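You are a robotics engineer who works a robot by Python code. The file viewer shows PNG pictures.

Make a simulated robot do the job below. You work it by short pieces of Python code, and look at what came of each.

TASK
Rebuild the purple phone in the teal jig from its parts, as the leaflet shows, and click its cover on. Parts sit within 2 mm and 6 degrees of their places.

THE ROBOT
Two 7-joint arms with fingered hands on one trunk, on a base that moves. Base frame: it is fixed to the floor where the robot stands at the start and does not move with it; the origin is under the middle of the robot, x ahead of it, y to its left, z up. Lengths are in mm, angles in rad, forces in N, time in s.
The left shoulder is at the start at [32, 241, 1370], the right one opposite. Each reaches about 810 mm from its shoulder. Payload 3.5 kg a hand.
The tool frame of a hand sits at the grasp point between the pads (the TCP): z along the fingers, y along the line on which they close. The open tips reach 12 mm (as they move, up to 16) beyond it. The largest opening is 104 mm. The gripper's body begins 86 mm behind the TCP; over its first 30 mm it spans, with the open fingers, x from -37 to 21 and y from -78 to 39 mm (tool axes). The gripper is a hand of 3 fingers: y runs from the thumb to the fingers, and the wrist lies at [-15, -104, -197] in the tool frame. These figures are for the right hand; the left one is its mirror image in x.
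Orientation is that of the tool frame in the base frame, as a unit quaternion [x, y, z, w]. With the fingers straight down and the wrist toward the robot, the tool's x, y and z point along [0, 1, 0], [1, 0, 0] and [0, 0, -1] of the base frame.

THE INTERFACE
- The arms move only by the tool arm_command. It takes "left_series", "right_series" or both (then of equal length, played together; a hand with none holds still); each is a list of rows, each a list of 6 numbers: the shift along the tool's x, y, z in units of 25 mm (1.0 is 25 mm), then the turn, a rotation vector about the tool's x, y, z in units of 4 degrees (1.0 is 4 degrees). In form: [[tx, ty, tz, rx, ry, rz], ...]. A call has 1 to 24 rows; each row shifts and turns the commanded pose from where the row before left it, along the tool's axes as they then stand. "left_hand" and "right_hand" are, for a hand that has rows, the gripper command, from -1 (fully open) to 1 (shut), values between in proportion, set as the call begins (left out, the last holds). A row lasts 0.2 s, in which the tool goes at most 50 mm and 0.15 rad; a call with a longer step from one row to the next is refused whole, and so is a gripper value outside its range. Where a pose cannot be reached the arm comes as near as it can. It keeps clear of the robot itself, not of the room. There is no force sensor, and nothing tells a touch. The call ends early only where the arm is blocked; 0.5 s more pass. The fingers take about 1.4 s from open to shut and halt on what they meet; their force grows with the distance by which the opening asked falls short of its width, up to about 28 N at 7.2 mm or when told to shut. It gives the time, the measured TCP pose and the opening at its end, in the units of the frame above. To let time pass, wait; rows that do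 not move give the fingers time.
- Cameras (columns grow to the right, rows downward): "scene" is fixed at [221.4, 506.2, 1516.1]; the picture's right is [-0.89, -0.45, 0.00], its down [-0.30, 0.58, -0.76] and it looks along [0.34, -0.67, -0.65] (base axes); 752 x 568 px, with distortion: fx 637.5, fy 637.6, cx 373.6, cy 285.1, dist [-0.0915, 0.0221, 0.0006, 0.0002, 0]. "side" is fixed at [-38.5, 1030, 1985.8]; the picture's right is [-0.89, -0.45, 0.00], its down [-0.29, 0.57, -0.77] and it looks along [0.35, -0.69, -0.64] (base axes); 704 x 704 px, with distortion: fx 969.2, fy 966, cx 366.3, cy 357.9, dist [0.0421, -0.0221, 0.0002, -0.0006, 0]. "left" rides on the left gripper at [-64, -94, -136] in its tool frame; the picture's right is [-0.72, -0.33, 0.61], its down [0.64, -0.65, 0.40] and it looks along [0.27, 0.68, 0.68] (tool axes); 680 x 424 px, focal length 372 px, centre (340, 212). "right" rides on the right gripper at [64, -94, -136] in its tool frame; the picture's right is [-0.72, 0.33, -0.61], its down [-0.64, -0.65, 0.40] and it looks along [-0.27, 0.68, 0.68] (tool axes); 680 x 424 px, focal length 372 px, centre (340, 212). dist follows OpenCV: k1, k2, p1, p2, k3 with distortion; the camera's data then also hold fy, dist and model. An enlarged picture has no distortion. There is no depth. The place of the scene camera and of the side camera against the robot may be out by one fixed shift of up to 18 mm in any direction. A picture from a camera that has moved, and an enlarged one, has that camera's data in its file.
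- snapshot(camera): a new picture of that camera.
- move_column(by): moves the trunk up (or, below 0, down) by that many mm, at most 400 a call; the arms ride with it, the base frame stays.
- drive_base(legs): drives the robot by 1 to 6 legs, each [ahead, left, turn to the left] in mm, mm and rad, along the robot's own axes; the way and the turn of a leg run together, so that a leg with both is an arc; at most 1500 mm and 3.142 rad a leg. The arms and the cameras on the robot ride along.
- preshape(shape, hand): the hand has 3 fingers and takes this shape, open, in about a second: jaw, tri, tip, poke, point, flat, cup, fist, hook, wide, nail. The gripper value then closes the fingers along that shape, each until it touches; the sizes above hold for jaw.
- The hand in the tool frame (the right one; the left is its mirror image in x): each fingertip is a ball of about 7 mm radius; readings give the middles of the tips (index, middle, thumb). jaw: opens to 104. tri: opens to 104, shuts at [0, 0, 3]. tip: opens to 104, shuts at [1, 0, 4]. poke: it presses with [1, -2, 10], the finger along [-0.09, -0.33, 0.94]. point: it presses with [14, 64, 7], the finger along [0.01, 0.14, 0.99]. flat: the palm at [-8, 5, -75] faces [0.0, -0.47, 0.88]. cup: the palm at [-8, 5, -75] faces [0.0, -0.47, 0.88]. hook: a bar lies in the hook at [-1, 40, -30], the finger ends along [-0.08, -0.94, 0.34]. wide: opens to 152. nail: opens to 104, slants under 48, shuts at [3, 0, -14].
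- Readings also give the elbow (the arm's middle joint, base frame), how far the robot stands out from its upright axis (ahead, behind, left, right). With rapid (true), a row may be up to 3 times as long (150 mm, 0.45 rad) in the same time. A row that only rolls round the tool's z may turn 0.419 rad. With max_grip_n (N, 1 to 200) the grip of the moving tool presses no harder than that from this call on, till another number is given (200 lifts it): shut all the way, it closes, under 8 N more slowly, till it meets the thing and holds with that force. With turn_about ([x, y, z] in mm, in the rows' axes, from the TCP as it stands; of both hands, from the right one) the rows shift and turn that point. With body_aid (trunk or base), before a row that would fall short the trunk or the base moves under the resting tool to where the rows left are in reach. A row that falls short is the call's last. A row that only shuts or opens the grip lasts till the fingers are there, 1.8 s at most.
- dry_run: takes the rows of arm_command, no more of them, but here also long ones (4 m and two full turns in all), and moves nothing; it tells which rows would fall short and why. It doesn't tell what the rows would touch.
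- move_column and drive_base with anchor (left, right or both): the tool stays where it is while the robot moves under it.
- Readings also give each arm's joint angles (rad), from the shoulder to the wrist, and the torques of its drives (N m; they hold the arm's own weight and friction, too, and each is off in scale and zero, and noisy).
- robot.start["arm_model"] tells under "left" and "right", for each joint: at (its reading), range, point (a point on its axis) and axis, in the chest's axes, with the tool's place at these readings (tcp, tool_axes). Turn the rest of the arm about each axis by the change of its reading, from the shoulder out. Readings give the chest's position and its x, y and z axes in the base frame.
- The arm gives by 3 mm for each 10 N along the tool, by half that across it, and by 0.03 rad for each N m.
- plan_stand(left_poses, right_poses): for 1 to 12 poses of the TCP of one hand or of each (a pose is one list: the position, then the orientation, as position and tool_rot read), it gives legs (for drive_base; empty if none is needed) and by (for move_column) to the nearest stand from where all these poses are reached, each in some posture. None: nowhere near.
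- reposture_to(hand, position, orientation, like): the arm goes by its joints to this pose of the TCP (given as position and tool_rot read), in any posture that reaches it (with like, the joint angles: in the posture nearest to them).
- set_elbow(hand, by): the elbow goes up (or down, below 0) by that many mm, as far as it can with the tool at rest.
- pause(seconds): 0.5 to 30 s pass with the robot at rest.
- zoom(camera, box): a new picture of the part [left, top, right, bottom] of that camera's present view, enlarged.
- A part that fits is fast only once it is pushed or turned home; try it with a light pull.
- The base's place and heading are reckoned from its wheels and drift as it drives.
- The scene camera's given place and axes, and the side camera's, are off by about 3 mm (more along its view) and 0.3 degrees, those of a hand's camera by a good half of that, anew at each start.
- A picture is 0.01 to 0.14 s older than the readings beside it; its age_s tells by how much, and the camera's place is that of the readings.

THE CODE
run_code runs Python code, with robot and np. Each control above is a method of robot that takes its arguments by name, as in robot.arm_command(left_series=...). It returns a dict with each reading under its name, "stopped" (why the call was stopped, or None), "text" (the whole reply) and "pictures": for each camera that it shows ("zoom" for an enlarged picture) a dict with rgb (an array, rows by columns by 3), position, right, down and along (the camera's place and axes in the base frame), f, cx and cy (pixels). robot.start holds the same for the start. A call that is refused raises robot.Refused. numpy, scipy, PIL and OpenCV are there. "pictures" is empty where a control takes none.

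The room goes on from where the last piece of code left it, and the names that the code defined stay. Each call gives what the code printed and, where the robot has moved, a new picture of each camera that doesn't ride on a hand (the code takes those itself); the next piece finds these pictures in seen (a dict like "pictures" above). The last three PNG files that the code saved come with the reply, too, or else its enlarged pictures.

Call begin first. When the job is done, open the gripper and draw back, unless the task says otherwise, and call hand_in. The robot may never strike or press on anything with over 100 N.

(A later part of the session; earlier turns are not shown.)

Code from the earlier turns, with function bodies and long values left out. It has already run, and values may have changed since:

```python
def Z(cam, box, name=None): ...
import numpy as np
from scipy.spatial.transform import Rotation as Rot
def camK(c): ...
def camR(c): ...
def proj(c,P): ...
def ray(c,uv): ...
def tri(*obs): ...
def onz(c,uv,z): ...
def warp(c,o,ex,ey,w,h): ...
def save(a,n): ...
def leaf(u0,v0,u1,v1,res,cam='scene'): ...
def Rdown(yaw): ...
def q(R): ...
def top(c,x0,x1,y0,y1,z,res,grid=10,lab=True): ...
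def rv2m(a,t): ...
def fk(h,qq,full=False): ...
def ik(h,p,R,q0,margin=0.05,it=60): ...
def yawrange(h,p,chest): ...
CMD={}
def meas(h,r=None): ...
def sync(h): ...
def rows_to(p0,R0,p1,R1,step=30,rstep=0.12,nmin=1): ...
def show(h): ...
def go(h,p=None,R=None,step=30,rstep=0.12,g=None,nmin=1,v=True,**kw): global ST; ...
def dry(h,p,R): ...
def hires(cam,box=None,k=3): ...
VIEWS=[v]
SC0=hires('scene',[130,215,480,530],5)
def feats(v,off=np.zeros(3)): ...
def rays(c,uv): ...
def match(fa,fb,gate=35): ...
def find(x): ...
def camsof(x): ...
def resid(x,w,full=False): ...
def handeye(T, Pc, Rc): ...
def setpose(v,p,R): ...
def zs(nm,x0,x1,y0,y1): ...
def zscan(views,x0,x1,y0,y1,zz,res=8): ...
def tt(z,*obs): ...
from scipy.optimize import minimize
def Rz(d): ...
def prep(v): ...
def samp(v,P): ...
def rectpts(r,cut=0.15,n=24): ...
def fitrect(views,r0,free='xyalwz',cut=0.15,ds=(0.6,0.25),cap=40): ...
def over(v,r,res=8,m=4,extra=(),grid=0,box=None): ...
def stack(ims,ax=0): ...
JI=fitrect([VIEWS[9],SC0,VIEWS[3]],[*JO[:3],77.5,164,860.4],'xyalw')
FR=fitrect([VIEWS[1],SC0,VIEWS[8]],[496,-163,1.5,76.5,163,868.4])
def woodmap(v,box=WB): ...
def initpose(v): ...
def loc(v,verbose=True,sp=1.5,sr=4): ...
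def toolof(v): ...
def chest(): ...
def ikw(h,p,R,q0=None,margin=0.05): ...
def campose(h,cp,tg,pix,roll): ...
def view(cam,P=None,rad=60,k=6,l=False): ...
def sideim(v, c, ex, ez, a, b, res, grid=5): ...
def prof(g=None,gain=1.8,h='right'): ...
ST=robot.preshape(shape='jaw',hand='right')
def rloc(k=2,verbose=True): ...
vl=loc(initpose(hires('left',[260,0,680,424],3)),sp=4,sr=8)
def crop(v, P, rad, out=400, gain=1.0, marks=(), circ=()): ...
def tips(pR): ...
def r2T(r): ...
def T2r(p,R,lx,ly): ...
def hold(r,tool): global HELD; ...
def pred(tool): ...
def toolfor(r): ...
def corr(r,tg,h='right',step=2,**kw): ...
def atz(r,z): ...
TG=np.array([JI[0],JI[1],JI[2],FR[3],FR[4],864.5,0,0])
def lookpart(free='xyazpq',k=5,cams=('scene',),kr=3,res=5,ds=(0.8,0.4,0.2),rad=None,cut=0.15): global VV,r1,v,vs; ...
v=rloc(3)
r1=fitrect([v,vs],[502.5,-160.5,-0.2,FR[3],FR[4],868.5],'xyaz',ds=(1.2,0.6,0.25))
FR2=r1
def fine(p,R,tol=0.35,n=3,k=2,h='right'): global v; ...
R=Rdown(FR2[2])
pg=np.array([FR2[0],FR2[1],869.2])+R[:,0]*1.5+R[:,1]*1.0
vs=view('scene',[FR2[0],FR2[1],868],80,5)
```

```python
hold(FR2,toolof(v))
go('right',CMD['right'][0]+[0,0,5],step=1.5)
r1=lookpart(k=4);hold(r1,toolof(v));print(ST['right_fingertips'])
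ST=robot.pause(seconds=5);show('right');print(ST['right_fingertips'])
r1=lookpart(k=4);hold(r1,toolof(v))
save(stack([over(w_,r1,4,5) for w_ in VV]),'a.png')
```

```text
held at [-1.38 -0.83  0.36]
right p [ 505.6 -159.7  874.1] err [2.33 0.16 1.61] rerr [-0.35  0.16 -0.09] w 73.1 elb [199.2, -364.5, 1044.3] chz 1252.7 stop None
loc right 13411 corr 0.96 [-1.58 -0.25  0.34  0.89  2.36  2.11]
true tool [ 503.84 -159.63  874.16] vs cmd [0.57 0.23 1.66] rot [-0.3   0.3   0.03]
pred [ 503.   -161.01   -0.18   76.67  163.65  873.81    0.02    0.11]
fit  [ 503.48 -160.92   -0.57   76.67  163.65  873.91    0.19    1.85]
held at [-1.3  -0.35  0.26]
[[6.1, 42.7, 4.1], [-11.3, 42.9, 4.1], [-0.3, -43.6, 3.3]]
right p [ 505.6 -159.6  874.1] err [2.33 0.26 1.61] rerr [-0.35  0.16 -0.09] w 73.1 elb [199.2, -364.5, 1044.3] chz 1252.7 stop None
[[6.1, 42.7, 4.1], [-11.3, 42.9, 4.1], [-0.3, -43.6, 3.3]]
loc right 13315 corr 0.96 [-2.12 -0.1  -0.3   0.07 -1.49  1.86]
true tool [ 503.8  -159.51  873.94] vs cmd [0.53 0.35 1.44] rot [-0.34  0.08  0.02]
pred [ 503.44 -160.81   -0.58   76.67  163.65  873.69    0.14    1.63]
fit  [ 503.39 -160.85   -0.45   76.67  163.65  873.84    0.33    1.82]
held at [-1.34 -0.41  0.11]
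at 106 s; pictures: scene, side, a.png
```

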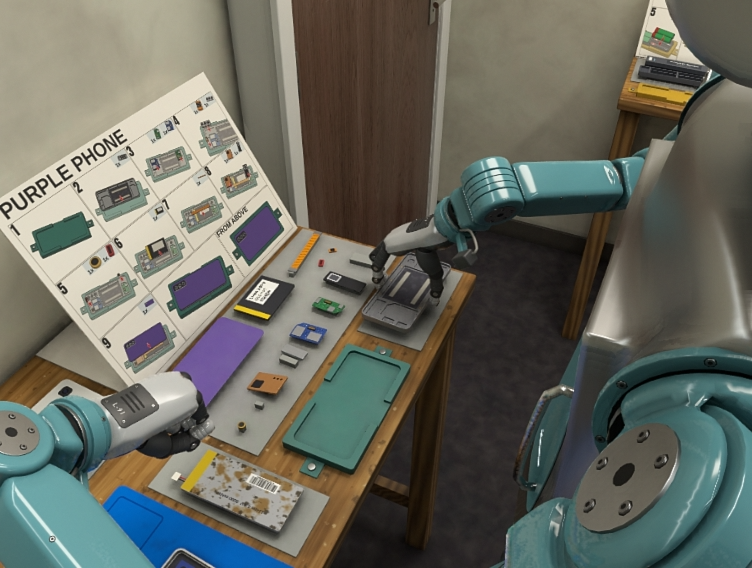

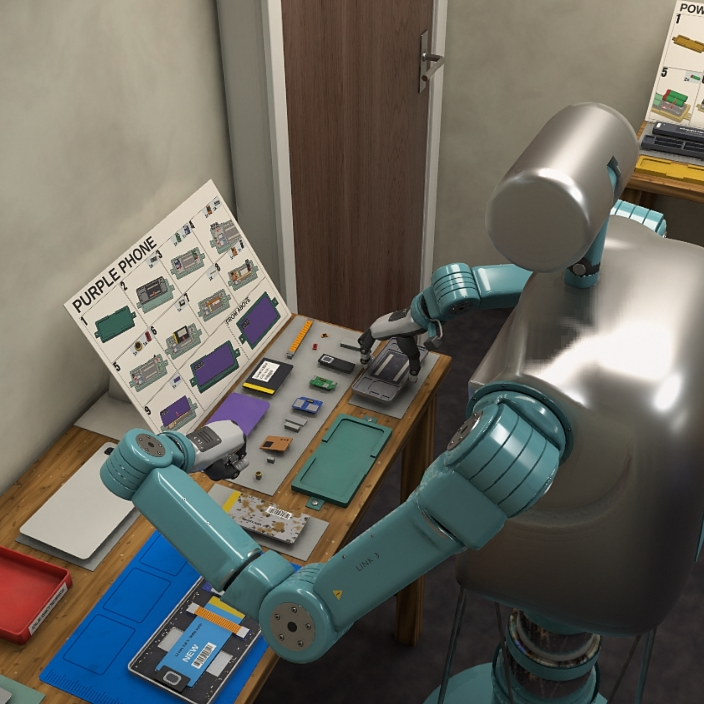

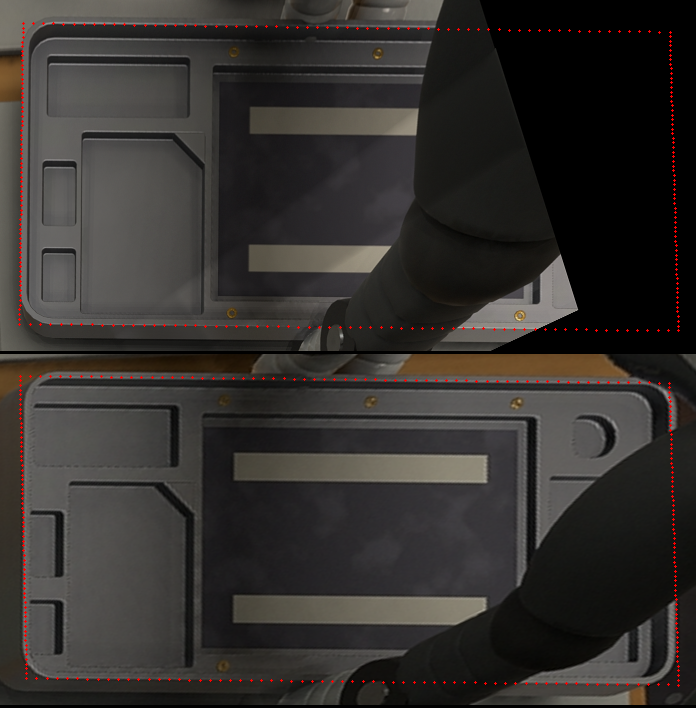

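```python
def tolocal(r,base):
    p,R=r2T(base);q_,Q=r2T(r);return T2r(R.T@(q_-p),R.T@Q,r[3],r[4])
def toworld(r,base):
    p,R=r2T(base);q_,Q=r2T(r);return T2r(p+R@q_,R@Q,r[3],r[4])
V0=[VIEWS[1],SC0,VIEWS[8]]
s1=fitrect(V0,[513.7,-171,1.69,7,64,862.5]);s2=fitrect(V0,[477.7,-172,1.69,7,64,862.5]);pad=fitrect(V0,[495.8,-171.6,1.69,56,80,862.45])
for r in (s1,s2,pad): print(tolocal(r,FR))
ZD=865.0
init={'cam':[518,-104.3,1.69,16.2,36.5,ZD],'blue':[483.3,-112,1.69,46.3,31.6,ZD],'ear':[490.1,-90.7,1.69,16.5,9,ZD],'fcam':[469.2,-91.5,1.69,14,9,ZD],'bay':[495.8,-171.5,1.69,61.5,85,ZD],'green':[489.6,-228.5,1.69,46.3,23.5,ZD],'motor':[523.1,-227,1.69,10.7,10.7,ZD]}
PK={}
for k_,r in init.items():
    rr=fitrect(V0,r,'xylw',ds=(0.3,0.15),cut=0.42 if k_=='motor' else 0.2);PK[k_]=tolocal(rr,FR);init[k_]=rr;print(k_,PK[k_])
save(stack([over(w_,atz(FR,ZD),7,2,list(init.values())) for w_ in (VIEWS[1],SC0)]),'a.png')
```

```text
[17.92 -8.95 -0.    7.01 64.06 -5.93  0.    0.  ]
[-17.99  -9.01   0.     7.01  64.15  -5.96   0.     0.  ]
[-0.04 -8.85  0.02 55.82 79.79 -5.95  0.    0.  ]
cam [24.24 57.42  0.   15.85 36.51 -3.51  0.    0.  ]
blue [-10.62  50.93   0.    46.36  31.58  -3.51   0.     0.  ]
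ear [-3.27 72.26  0.   16.7   8.91 -3.51  0.    0.  ]
fcam [-24.19  72.26   0.    13.77   8.89  -3.51   0.     0.  ]
bay [-1.37 -8.78  0.   62.62 84.41 -3.51  0.    0.  ]
green [ -8.3  -65.43   0.    46.8   22.61  -3.51   0.     0.  ]
motor [ 25.15 -65.37   0.    10.66  10.58  -3.51   0.     0.  ]
at 106 s; pictures: a.png
```

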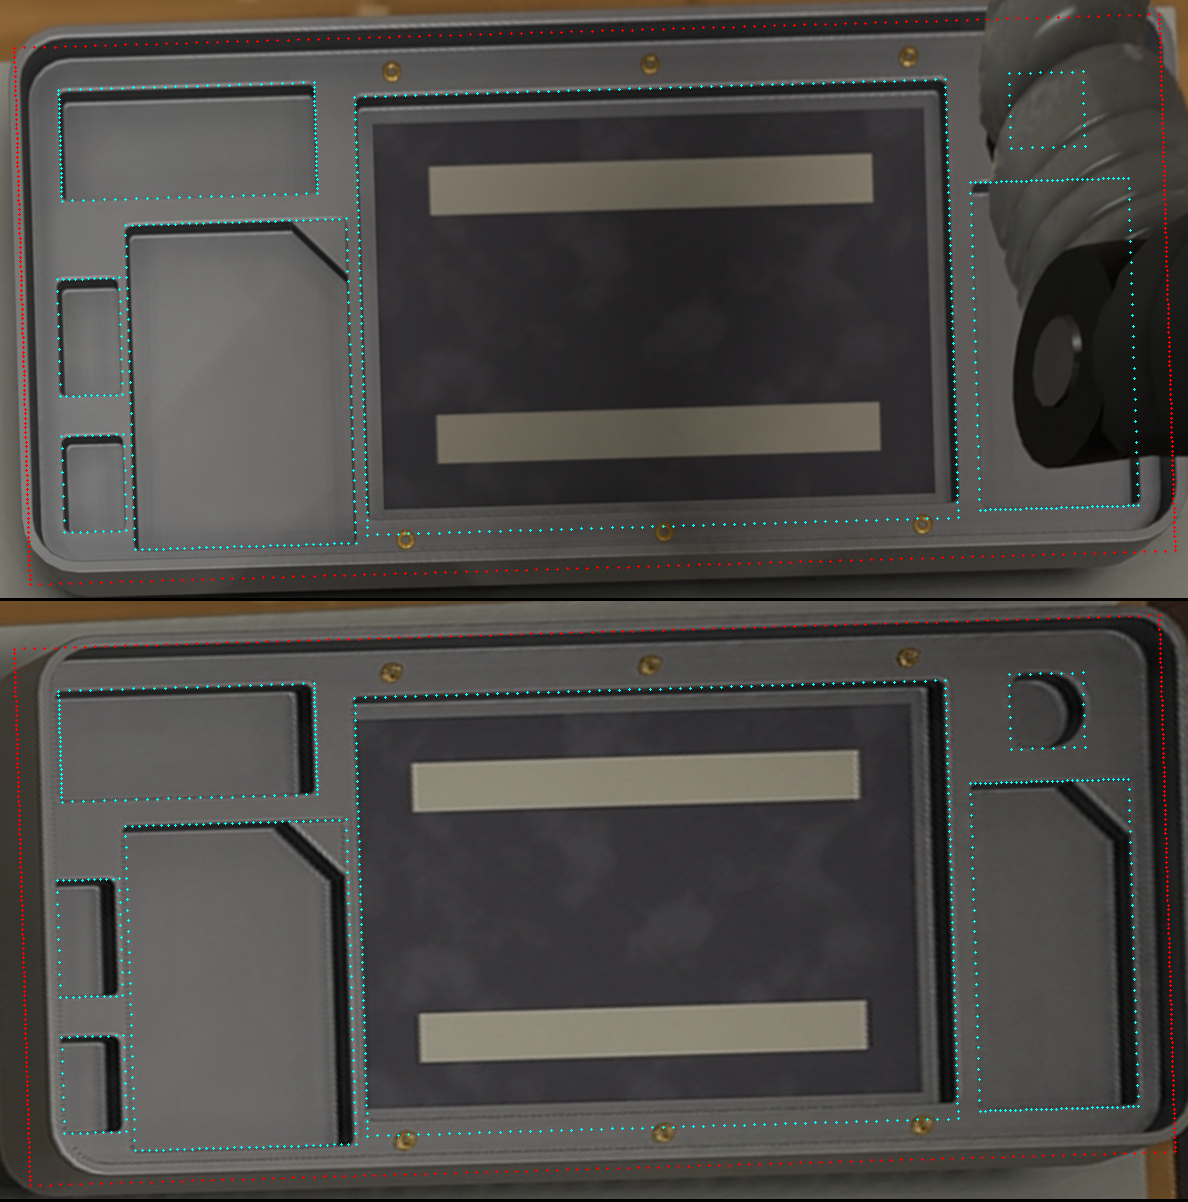

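```python
PK['bay'][[0,3]]=0,60
FM=[tolocal(r,FR) for r in (s1,s2,pad)]
def fitmodel(views,r0,model,free='xyazpq',ds=(1.0,0.5,0.2),cut=0.15,cap=40,prior=None):
    r=np.array(r0,float)
    if len(r)<8: r=np.r_[r,0,0]
    r0=r.copy();idx=['xyalwzpq'.index(k) for k in free]
    sc=np.array([1,1,57/max(r[3],r[4])*2,1,1,1,57/r[4]*2,57/r[3]*2])[idx]
    PN=[rectpts(m,cut) for m in model]
    PL=np.concatenate([a.reshape(-1,3) for a,b in PN]);NL=np.concatenate([np.repeat(b,a.shape[1],0) for a,b in PN])
    for d in ds:
        QL=PL[None]+np.array([-d,-d/2,d/2,d])[:,None,None]*NL[None]
        def f(u):
            rr=r.copy();rr[idx]+=u*sc;p,R=r2T(rr);Q=QL@R.T+p;s=0
            for v in views:
                I=samp(v,Q);g=np.nan_to_num(np.linalg.norm((I[0]+I[1]-I[2]-I[3])/2,axis=-1))
                s+=np.log1p(g/cap*3).mean()
            return -s
        u=np.zeros(len(idx))
        for rep in range(2):
            u=minimize(f,u,method='Nelder-Mead',options=dict(initial_simplex=u+np.vstack([np.zeros(len(idx)),np.eye(len(idx))*d/(1+rep)]),xatol=0.01,fatol=1e-4)).x
        r[idx]+=u*sc
    return r
def lookpart(model,free='xyazpq',k=5,cams=('scene',),kr=3,ds=(0.8,0.4,0.2),rad=None,cut=0.15,useright=True):
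    global v,r1,VV
    v=rloc(kr);r0=pred(toolof(v));print('pred',r0)
    rad=rad or max(r0[3],r0[4])/2+5
    VV=[v]
    for c in cams:
        w_=view(c,r2T(r0)[0],rad,k)
        if c=='left': setpose(w_,vl['position'],camR(vl))
        VV.append(w_)
    r1=fitmodel(VV if useright else VV[1:],r0,model,free,ds=ds,cut=cut);print('fit ',r1)
    return r1
def chk(w0,tol=2.5,h='right'):
    if abs(ST[h+'_grip_width']-w0)>tol: raise RuntimeError('grip changed: %s'%ST[h+'_grip_width'])
r1=fitmodel(VV,[503,-161,-0.2,FR[3],FR[4],873.8,0,0],FM);print(r1);hold(r1,toolof(v))
go('right',CMD['right'][0]+[0,0,8],step=2);chk(73.1)
go('right',*toolfor(atz(TG,881)),step=10);chk(73.1)
go('right',*toolfor(atz(TG,872)),step=3);chk(73.1)
r1=lookpart(FM,k=4);print('tg  ',TG)
save(stack([over(w_,r1,5,8,[JI]+[toworld(m,r1) for m in FM]) for w_ in VV]),'a.png')
```

```text
[ 503.96 -160.88   -0.4    76.67  163.65  873.97    0.2     0.01]
held at [-1.37  0.16 -0.02]
right p [ 504.7 -159.1  880.8] err [1.43 0.76 0.31] rerr [-0.35  0.16 -0.09] w 73.1 elb [201.9, -368.7, 1043.4] chz 1252.7 stop None
right p [485.4  60.1 881.7] err [2.09 0.31 0.74] rerr [ 0.03  0.11 -0.12] w 73.1 elb [265.1, -187.5, 975.0] chz 1252.2 stop None
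right p [483.9  61.  872.1] err [0.59 1.21 0.14] rerr [ 0.03  0.11 -0.12] w 73.0 elb [264.3, -193.6, 974.0] chz 1252.2 stop None
loc right 20601 corr 0.94 [ 0.16 -0.68  0.82  2.35 -0.01 -0.39]
true tool [484.04  60.59 872.78] vs cmd [0.73 0.8  0.81] rot [ 0.16  0.11 -0.14]
pred [484.27  59.23   2.55  76.67 163.65 872.81   0.16   0.11]
fit  [484.62  59.23   2.43  76.67 163.65 872.72   1.85   0.26]
tg   [483.54  58.43   2.7   76.67 163.65 864.5    0.     0.  ]
at 114 s; pictures: scene, side, a.png
```

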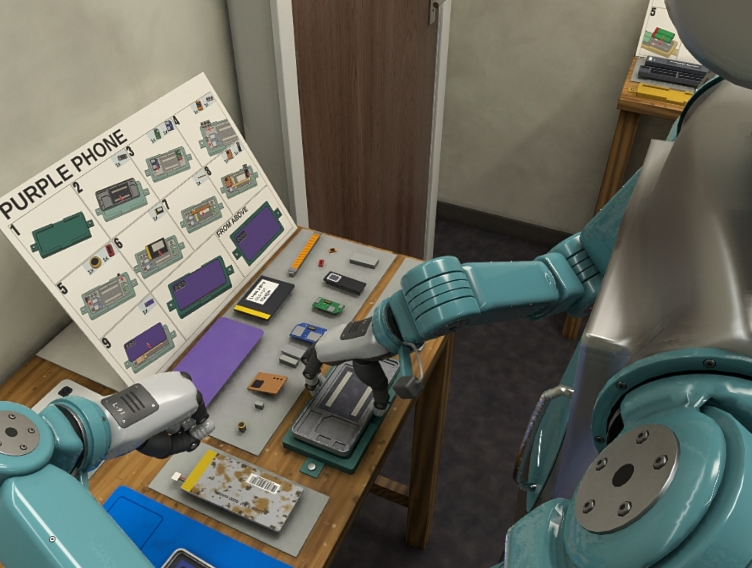

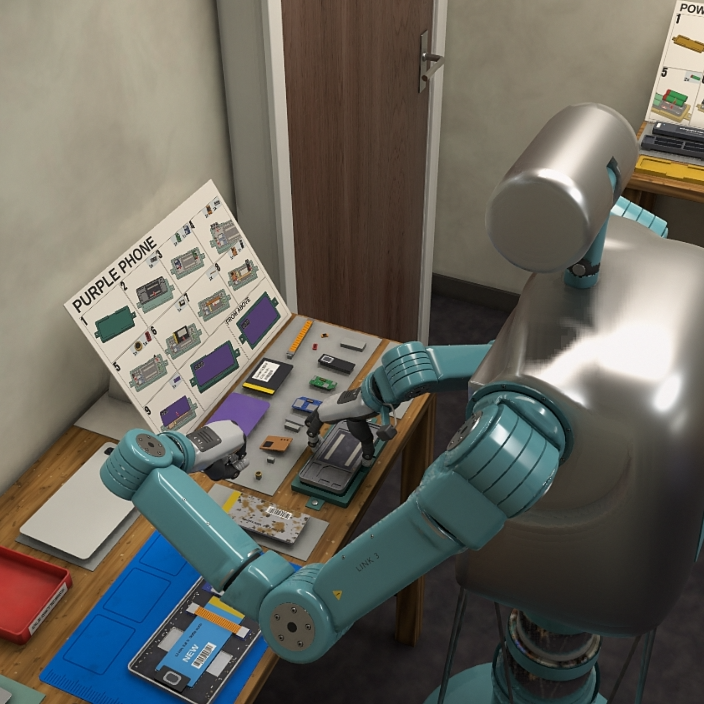

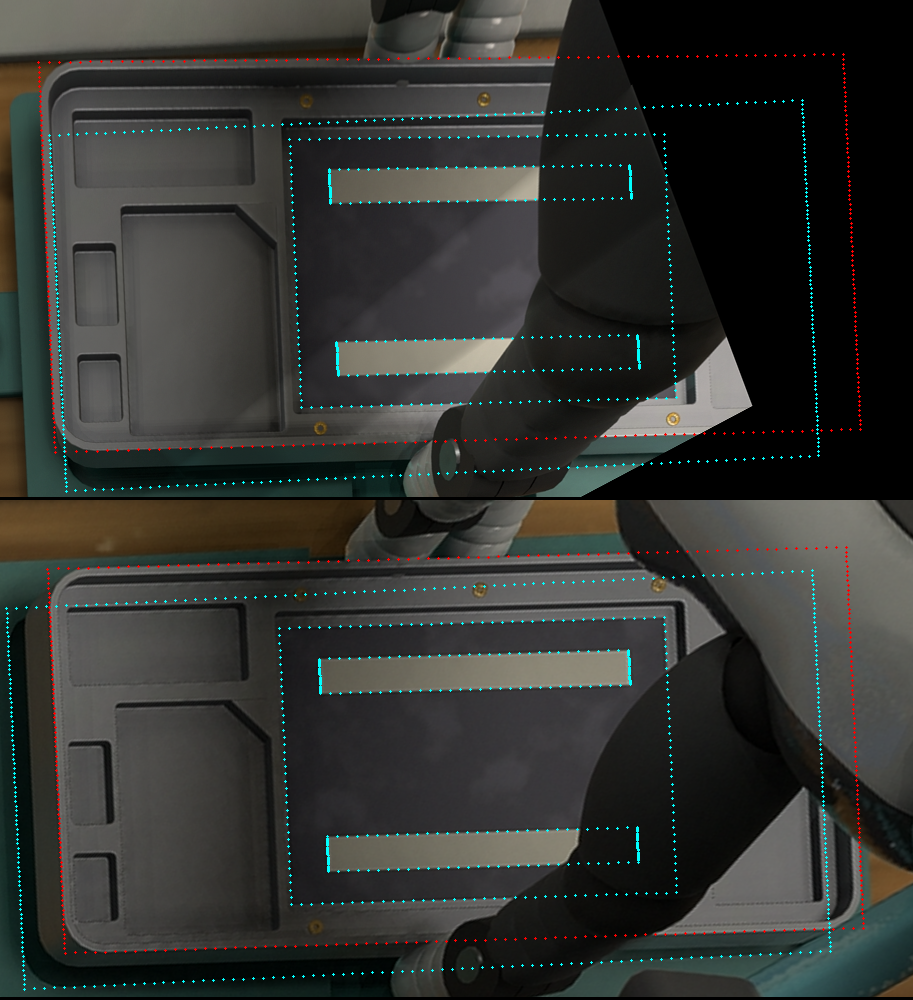

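```python
hold(r1,toolof(v));corr(r1,atz(TG,870.5))
r1=lookpart(FM,k=4);hold(r1,toolof(v));print('tg  ',TG)
```

```text
held at [-1.39  0.51  0.07]
corr [-1.08 -0.8  -2.22] [-1.84 -0.26  0.26]
right p [483.2  59.5 870.9] err [0.96 0.54 1.18] rerr [ 0.1  -0.15  0.03] w 72.8 elb [263.9, -187.8, 971.5] chz 1252.2 stop None
loc right 20164 corr 0.89 [-0.71  0.04 -0.22 -2.47  1.55  1.25]
true tool [482.36  59.34 870.68] vs cmd [0.13 0.37 0.96] rot [-0.04 -0.06  0.1 ]
pred [482.95  57.98   2.94  76.67 163.65 870.68  -0.2   -0.17]
fit  [482.69  58.22   2.75  76.67 163.65 871.02  -0.     0.02]
held at [-1.14  0.27 -0.28]
tg   [483.54  58.43   2.7   76.67 163.65 864.5    0.     0.  ]
at 114 s; pictures: scene, side, 377_zoom.png, 378_zoom.png, 379_zoom.png
```

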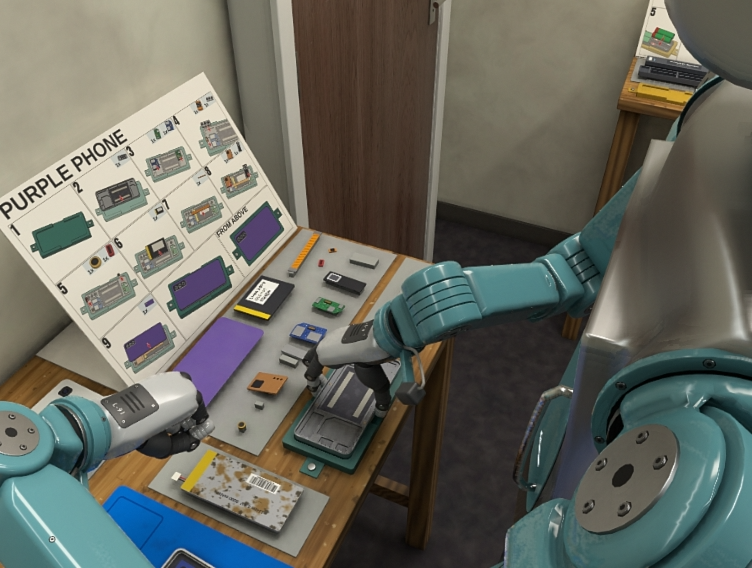

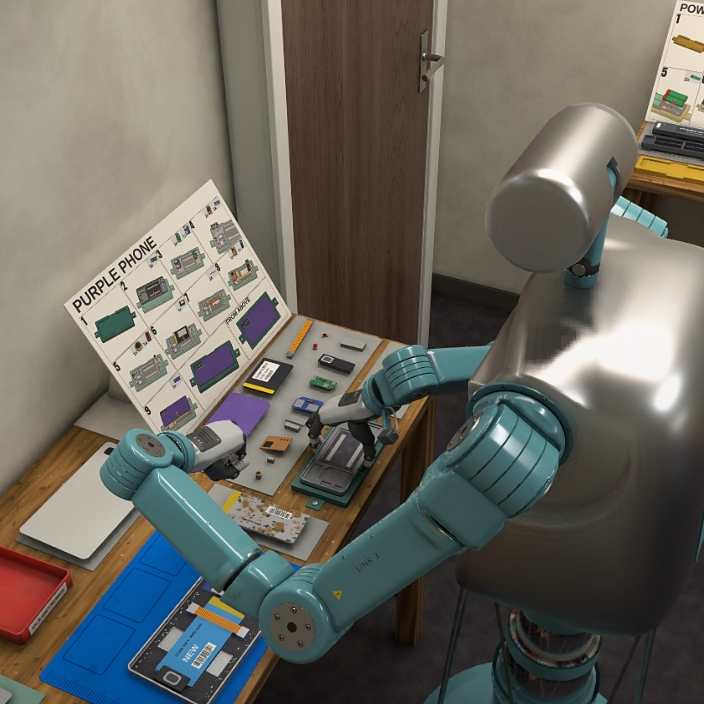

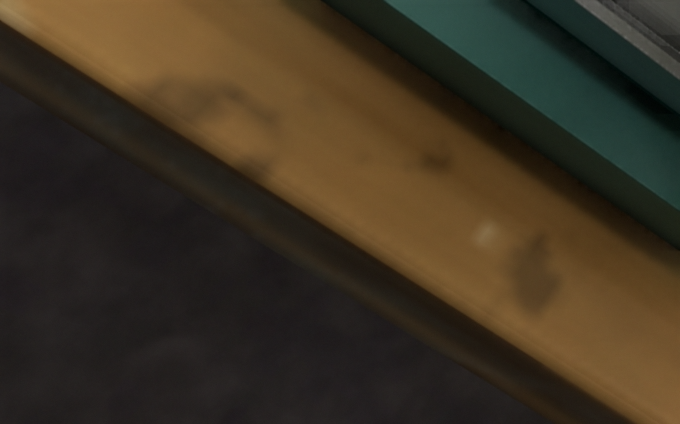

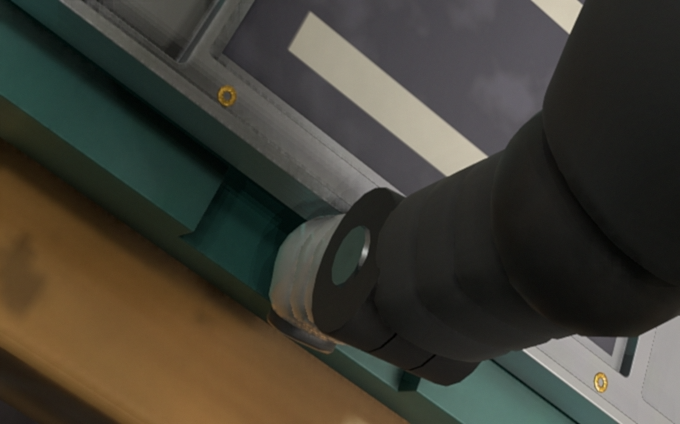

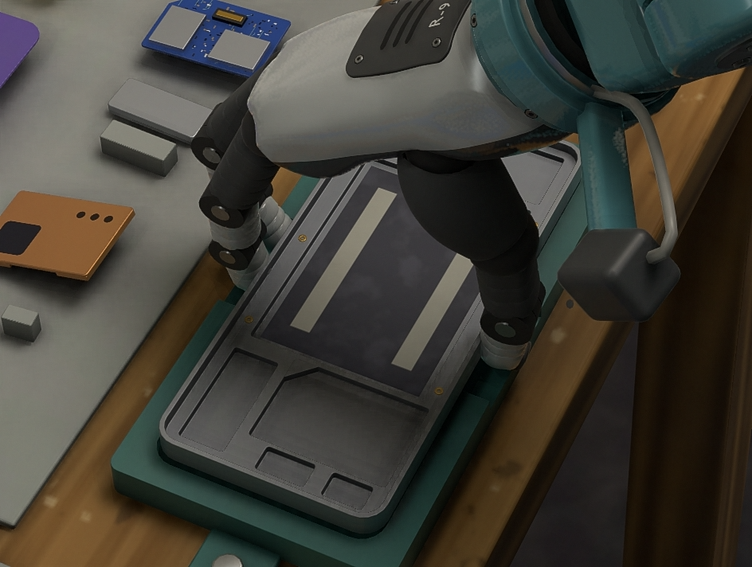

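```python
corr(r1,atz(TG,869.4))
r1=lookpart(FM,k=4);hold(r1,toolof(v))
if np.abs(r1[:2]-TG[:2]).max()>0.3:
    corr(r1,atz(TG,869.0));r1=lookpart(FM,k=4);hold(r1,toolof(v))
print('tg  ',TG)
save(crop(VV[1],r2T(r1)[0],70,500,1.4),'a.png')
```

```text
corr [ 0.85  0.21 -1.62] [ 0.   -0.02 -0.06]
right p [484.9  59.4 870.1] err [1.81 0.23 2.  ] rerr [ 0.02 -0.21  0.08] w 72.9 elb [263.9, -187.8, 971.5] chz 1252.3 stop None
loc right 19760 corr 0.89 [-1.57  0.35  0.21 -3.14  1.    1.35]
true tool [483.29  59.48 870.42] vs cmd [0.2  0.3  2.32] rot [-0.16 -0.16  0.16]
pred [483.62  58.36   2.76  76.67 163.65 870.76  -0.12  -0.09]
fit  [483.57  58.4    2.74  76.67 163.65 870.61  -0.11  -0.17]
held at [-1.1   0.22 -0.14]
tg   [483.54  58.43   2.7   76.67 163.65 864.5    0.     0.  ]
at 115 s; pictures: scene, side, a.png
```

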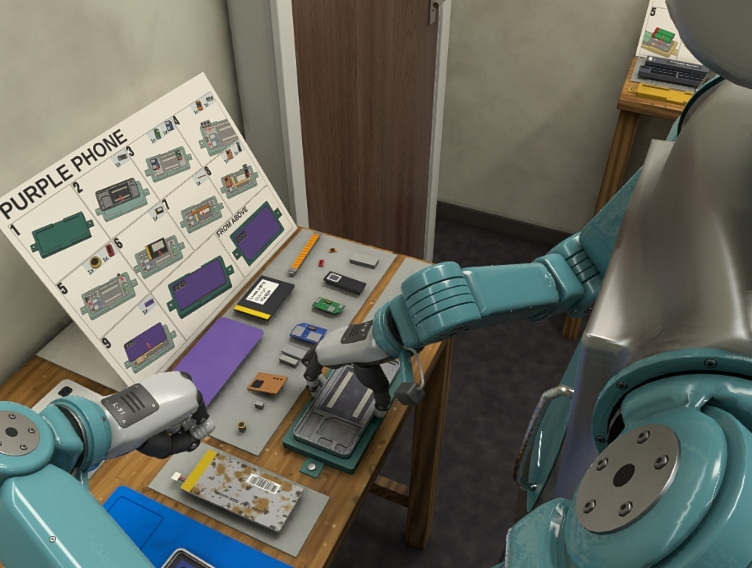

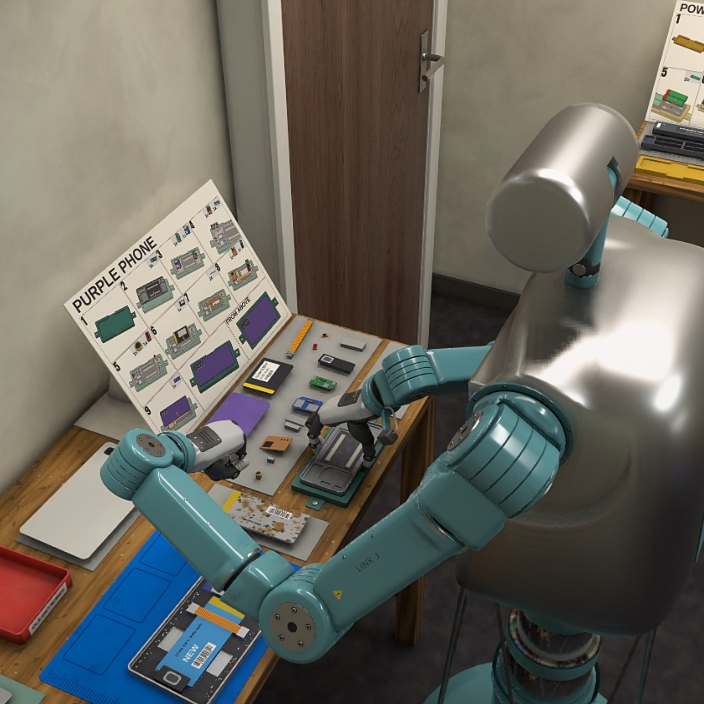

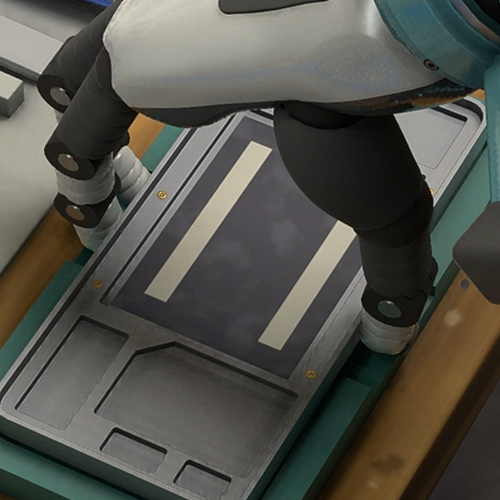

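```python
corr(r1,atz(TG,868.1),step=1)
r1=lookpart(FM,k=4);hold(r1,toolof(v));print(ST['right_fingertips'])
w_=view('left',r2T(r1)[0],60,6);setpose(w_,vl['position'],camR(vl))
save(stack([crop(VV[1],r2T(r1)[0],60,500,1.4),crop(w_,r2T(r1)[0],60,500,1.6)],1),'a.png')
```

```text
corr [-0.02  0.04 -2.51] [ 0.11  0.17 -0.05]
right p [485.3  60.1 868.1] err [2.24 0.89 2.51] rerr [-0.08 -0.38  0.13] w 72.3 elb [263.6, -188.4, 971.3] chz 1253.6 stop None
loc right 19801 corr 0.89 [-1.13 -0.55  1.8   1.67  1.38  1.21]
true tool [484.07  59.89 869.65] vs cmd [1.01 0.68 4.05] rot [ 0.01 -0.3   0.2 ]
pred [484.35  58.81   2.74  76.67 163.65 869.83   0.17  -0.15]
fit  [483.89  58.61   2.79  76.67 163.65 870.16  -0.61  -0.15]
held at [-1.29 -0.25 -0.46]
[[6.1, 42.7, 4.1], [-11.9, 42.8, 3.7], [-0.3, -44.0, 2.9]]
at 116 s; pictures: scene, side, a.png
```

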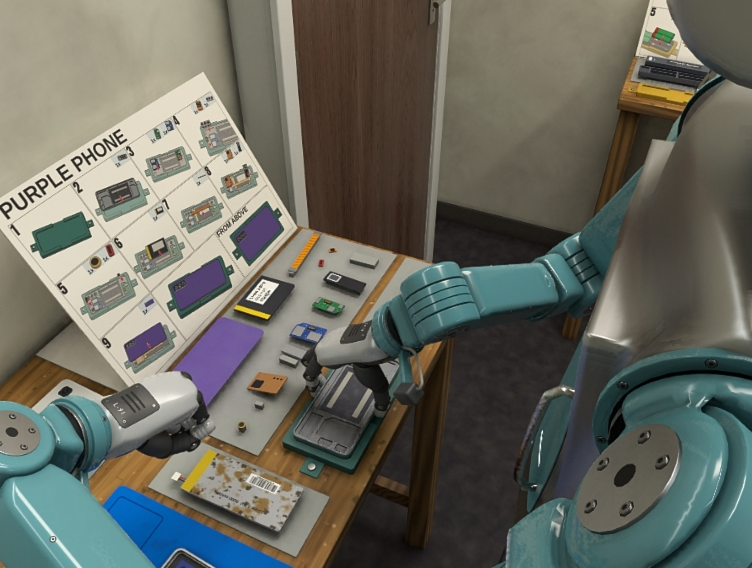

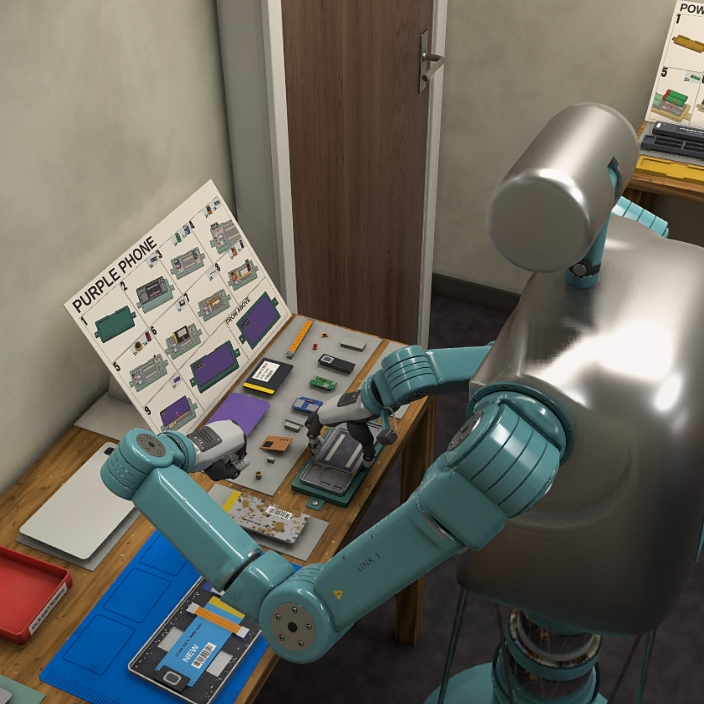

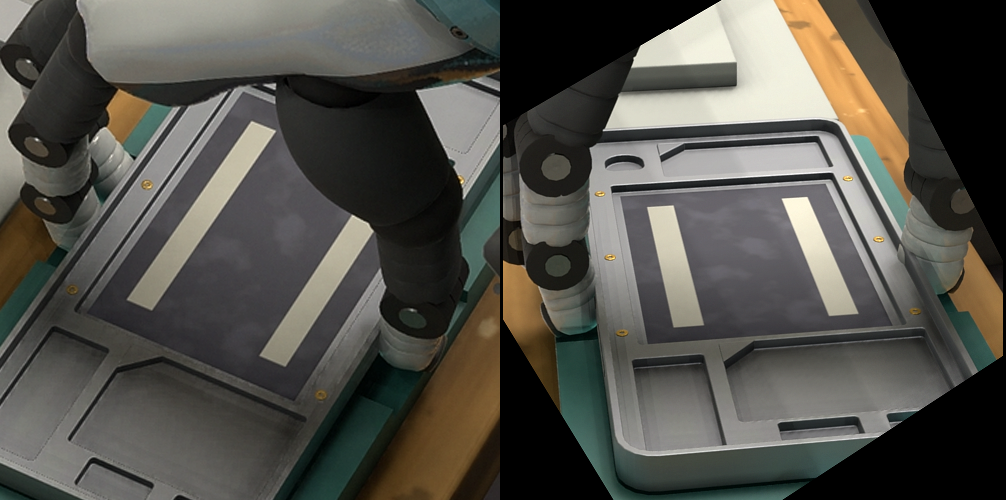

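```python
go('right',CMD['right'][0]+[-0.2,-0.1,2.8],step=1)
r1=lookpart(FM,k=4);hold(r1,toolof(v))
if np.abs(r1[:2]-TG[:2]).max()>0.25:
    corr(r1,atz(TG,r1[5]));r1=lookpart(FM,k=4)
go('right',g=-0.6,nmin=4)
go('right',CMD['right'][0]+[0,0,25],step=6,g=-0.7)
v=rloc(3);vs=view('scene',r2T(TG)[0],85,5)
r1=fitmodel([v,vs],TG,FM,ds=(1.5,0.8,0.4,0.2));print(r1)
save(stack([over(w_,r1,5,8,[JI]+[toworld(m,r1) for m in FM]) for w_ in (v,vs)]),'a.png')
```

```text
right p [485.   60.  868.3] err [ 2.14  0.89 -0.09] rerr [-0.01 -0.13  0.21] w 72.3 elb [263.6, -188.4, 971.3] chz 1253.5 stop None
loc right 19854 corr 0.89 [-1.41 -0.24  1.27  0.17 -2.44  0.28]
true tool [483.93  59.81 869.81] vs cmd [1.07 0.7  1.41] rot [ 0.   -0.27  0.22]
pred [483.75  58.53   2.81  76.67 163.65 870.32  -0.62  -0.12]
fit  [483.86  58.53   2.82  76.67 163.65 870.23  -0.21  -0.12]
held at [-1.29 -0.14 -0.37]
corr [-0.32 -0.1   0.  ] [ 0.21  0.12 -0.12]
right p [485.1  60.  868.4] err [2.56 0.97 0.  ] rerr [-0.22 -0.25  0.33] w 72.3 elb [263.6, -188.4, 971.3] chz 1252.5 stop None
loc right 19769 corr 0.89 [-1.45 -0.17  1.32 -0.4  -2.14  0.26]
true tool [483.95  59.81 869.96] vs cmd [1.4  0.78 1.56] rot [-0.24 -0.37  0.34]
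pred [483.88  58.52   2.82  76.67 163.65 870.39  -0.25  -0.1 ]
fit  [483.94  58.56   2.81  76.67 163.65 870.3    0.05  -0.09]
right p [485.2  60.1 868.3] err [ 2.66  1.07 -0.1 ] rerr [-0.22 -0.25  0.41] w 82.2 elb [263.6, -188.4, 971.3] chz 1252.5 stop None
right p [483.   58.5 892. ] err [ 0.46 -0.53 -1.4 ] rerr [-0.22 -0.25  0.41] w 88.1 elb [271.4, -183.6, 974.6] chz 1252.5 stop None
loc right 25000 corr 0.93 [-0.18  0.28  1.55  2.94 -0.45 -1.28]
true tool [482.8   59.04 893.4 ] vs cmd [ 0.25  0.02 -0.  ] rot [-0.05 -0.28  0.34]
[483.67  58.34   2.78  76.67 163.65 864.07  -0.04  -0.01]
at 120 s; pictures: scene, side, a.png
```

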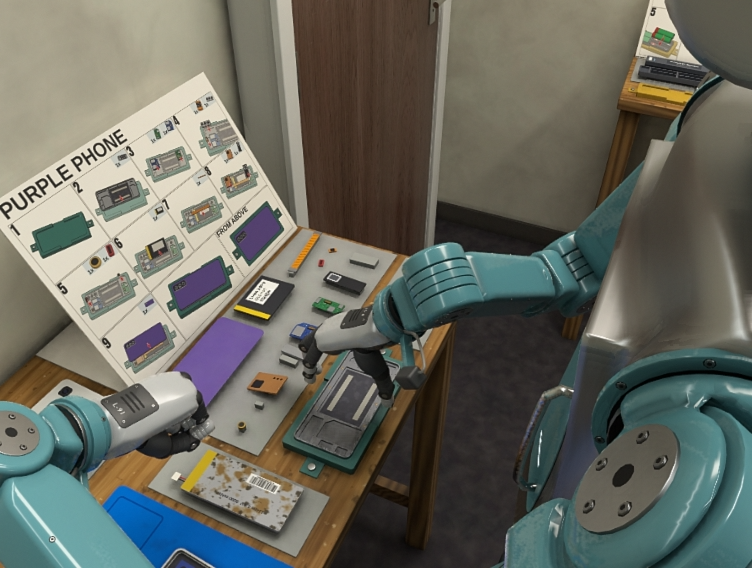

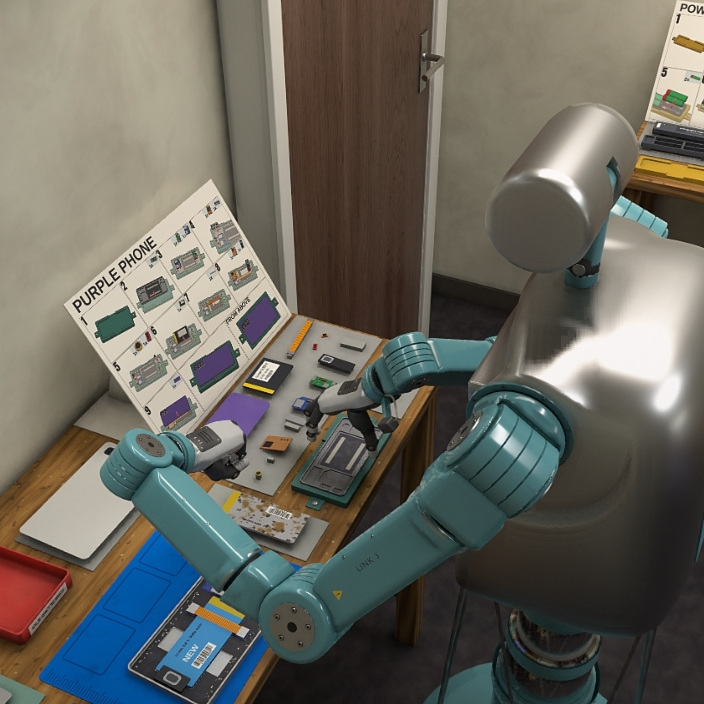

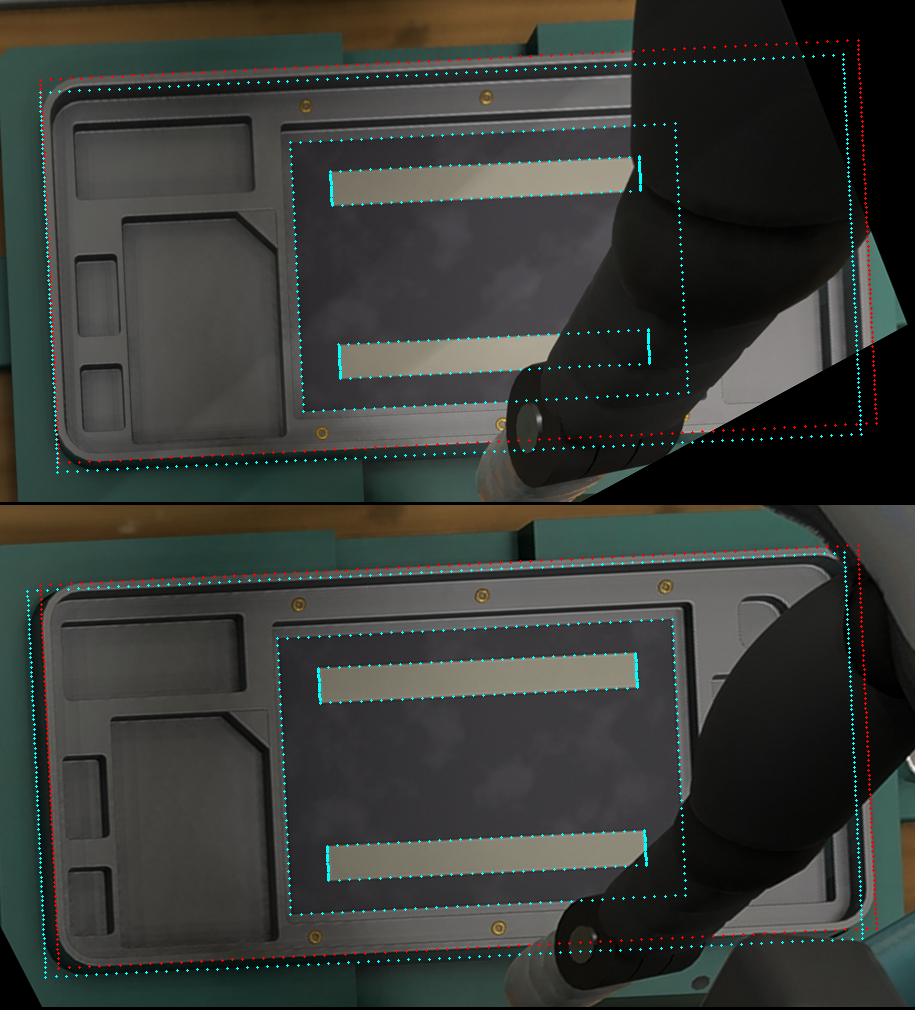

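```python
PH=r1.copy();PH[6:]=0
go('right',CMD['right'][0]+[0,0,20],Rdown(20),step=10)
ST=robot.preshape(shape='poke',hand='right');print(ST['right_fingertips'])
R=Rdown(20);c=np.array([PH[0],PH[1],0])-R@[2,3,0]
go('right',c+[0,0,880],R,step=10)
for z in (874,872,870,868,866,864):
    go('right',c+[0,0,z],step=2,v=False);v=rloc(2,False)
    print(z,toolof(v)[0]-CMD['right'][0],ST['right_position'],ST['right_fingertips'][0],ST['right_joint torques'])
vs=view('scene',r2T(PH)[0],85,5)
save(crop(vs,r2T(PH)[0],50,400,1.4),'a.png')
go('right',c+[0,0,900],step=10)
```

```text
right p [484.4  59.5 913.7] err [1.86 0.47 0.3 ] rerr [ 0.03 -0.16  0.27] w 88.1 elb [287.3, -220.2, 987.4] chz 1252.7 stop None
[[2.5, 6.6, 4.9], [-9.3, -3.2, -42.1], [11.4, 1.5, -39.0]]
right p [482.9  55.1 882.3] err [ 1.37 -0.33  2.3 ] rerr [ 0.09 -0.07  0.2 ] w 0.2 elb [269.8, -230.0, 985.0] chz 1252.7 stop None
874 [ 1.64 -0.32  0.86] [483.1, 55.5, 875.1] [2.3, 1.0, 2.8] [6.62, -0.54, 2.43, 4.11, -0.45, 0.52, 0.06]
872 [ 1.8  -0.28  1.38] [483.4, 55.3, 872.5] [2.3, 1.0, 2.8] [6.65, -0.71, 2.38, 4.12, -0.4, 0.49, 0.06]
870 [ 1.83 -0.11  1.55] [482.8, 55.8, 870.9] [2.3, 1.0, 2.8] [6.26, -0.12, 2.18, 3.86, -0.27, 0.4, 0.05]
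868 [2.43 0.05 3.23] [483.7, 55.3, 871.7] [2.1, 0.2, 3.2] [4.65, 0.29, 1.56, 2.49, 0.08, 0.03, 0.01]
866 [3.36 0.23 4.92] [485.2, 55.4, 871.4] [2.1, -1.2, 2.9] [3.71, 0.65, 0.17, 1.08, 0.71, -0.63, -0.07]
864 [3.93 0.41 6.84] [485.7, 55.6, 871.3] [2.0, -1.8, 1.5] [1.93, 1.38, -0.51, 1.41, 0.85, -0.7, -0.07]
right p [483.5  55.8 900.2] err [1.97 0.37 0.2 ] rerr [ 0.09 -0.07  0.2 ] w 0.2 elb [276.9, -221.8, 984.0] chz 1252.7 stop None
at 129 s; pictures: scene, side, a.png
```

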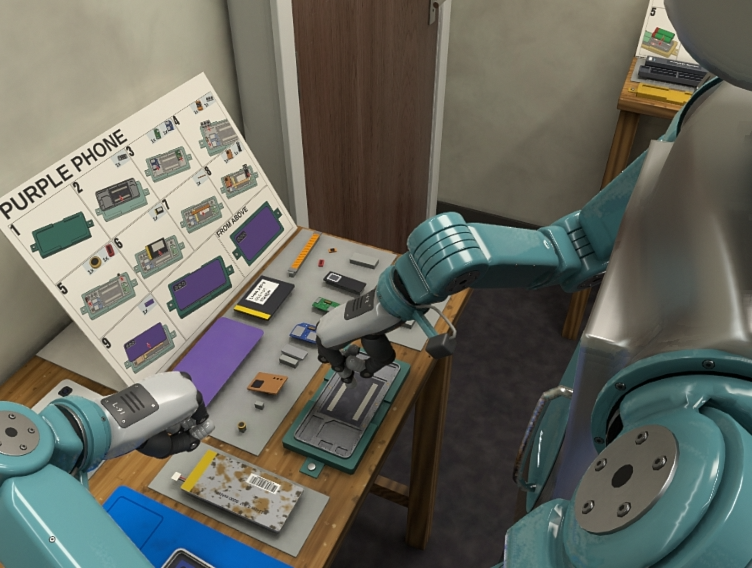

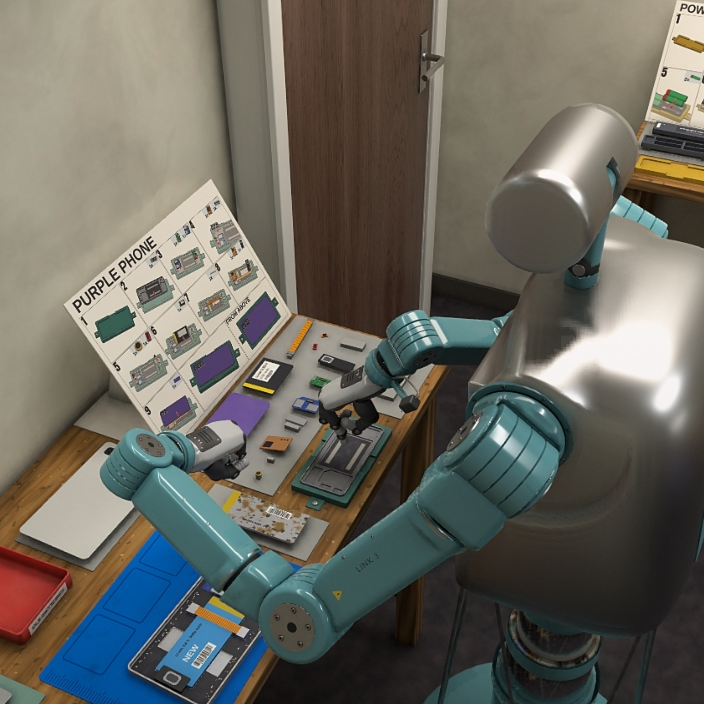

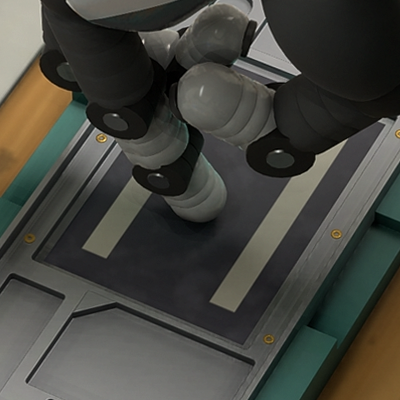

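```python
go('right',[540,-20,905],Rdown(90),step=20)
vA=rloc(3)
go('right',[600,-90,905],Rdown(90),step=20)
vB=rloc(3)
SC1=view('scene',r2T(PH)[0],85,6)
PH=fitmodel([vA,SC1,vB],PH,FM,'xyaz',ds=(0.4,0.2));print(PH)
ims=[]
for nm,b,z,vv in (('blue',(570,628,-45,2),861.4,(VIEWS[5],vB,SC0)),('green',(570,628,-105,-58),861.4,(VIEWS[4],VIEWS[10],SC0))):
    ims.append(stack([top(w_,*b,z,8,10) for w_ in vv],1))
save(stack(ims),'a.png')
save(over(vA,atz(PH,PH[5]-3.5),7,2,[toworld(p,PH) for p in PK.values()]),'b.png')
```

```text
right p [541.4 -19.7 906.7] err [1.4 0.3 1.7] rerr [0.11 0.11 0.34] w 0.2 elb [343.7, -302.1, 1068.3] chz 1252.7 stop None
loc right 25000 corr 0.95 [-0.01  0.66 -0.47 -0.82 -3.46 -0.74]
true tool [541.93 -19.2  906.37] vs cmd [1.93 0.8  1.37] rot [ 0.07 -0.08  0.3 ]
right p [601.7 -89.9 908.4] err [1.7 0.1 3.4] rerr [0.11 0.11 0.23] w 0.2 elb [361.6, -305.1, 1090.7] chz 1252.7 stop None
loc right 25000 corr 0.93 [-0.56 -0.02 -1.22  0.58 -0.78 -0.88]
true tool [601.33 -89.9  907.28] vs cmd [1.33 0.1  2.28] rot [0.15 0.07 0.18]
[483.44  58.61   2.76  76.67 163.65 864.39   0.     0.  ]
at 133 s; pictures: scene, side, a.png, b.png
```

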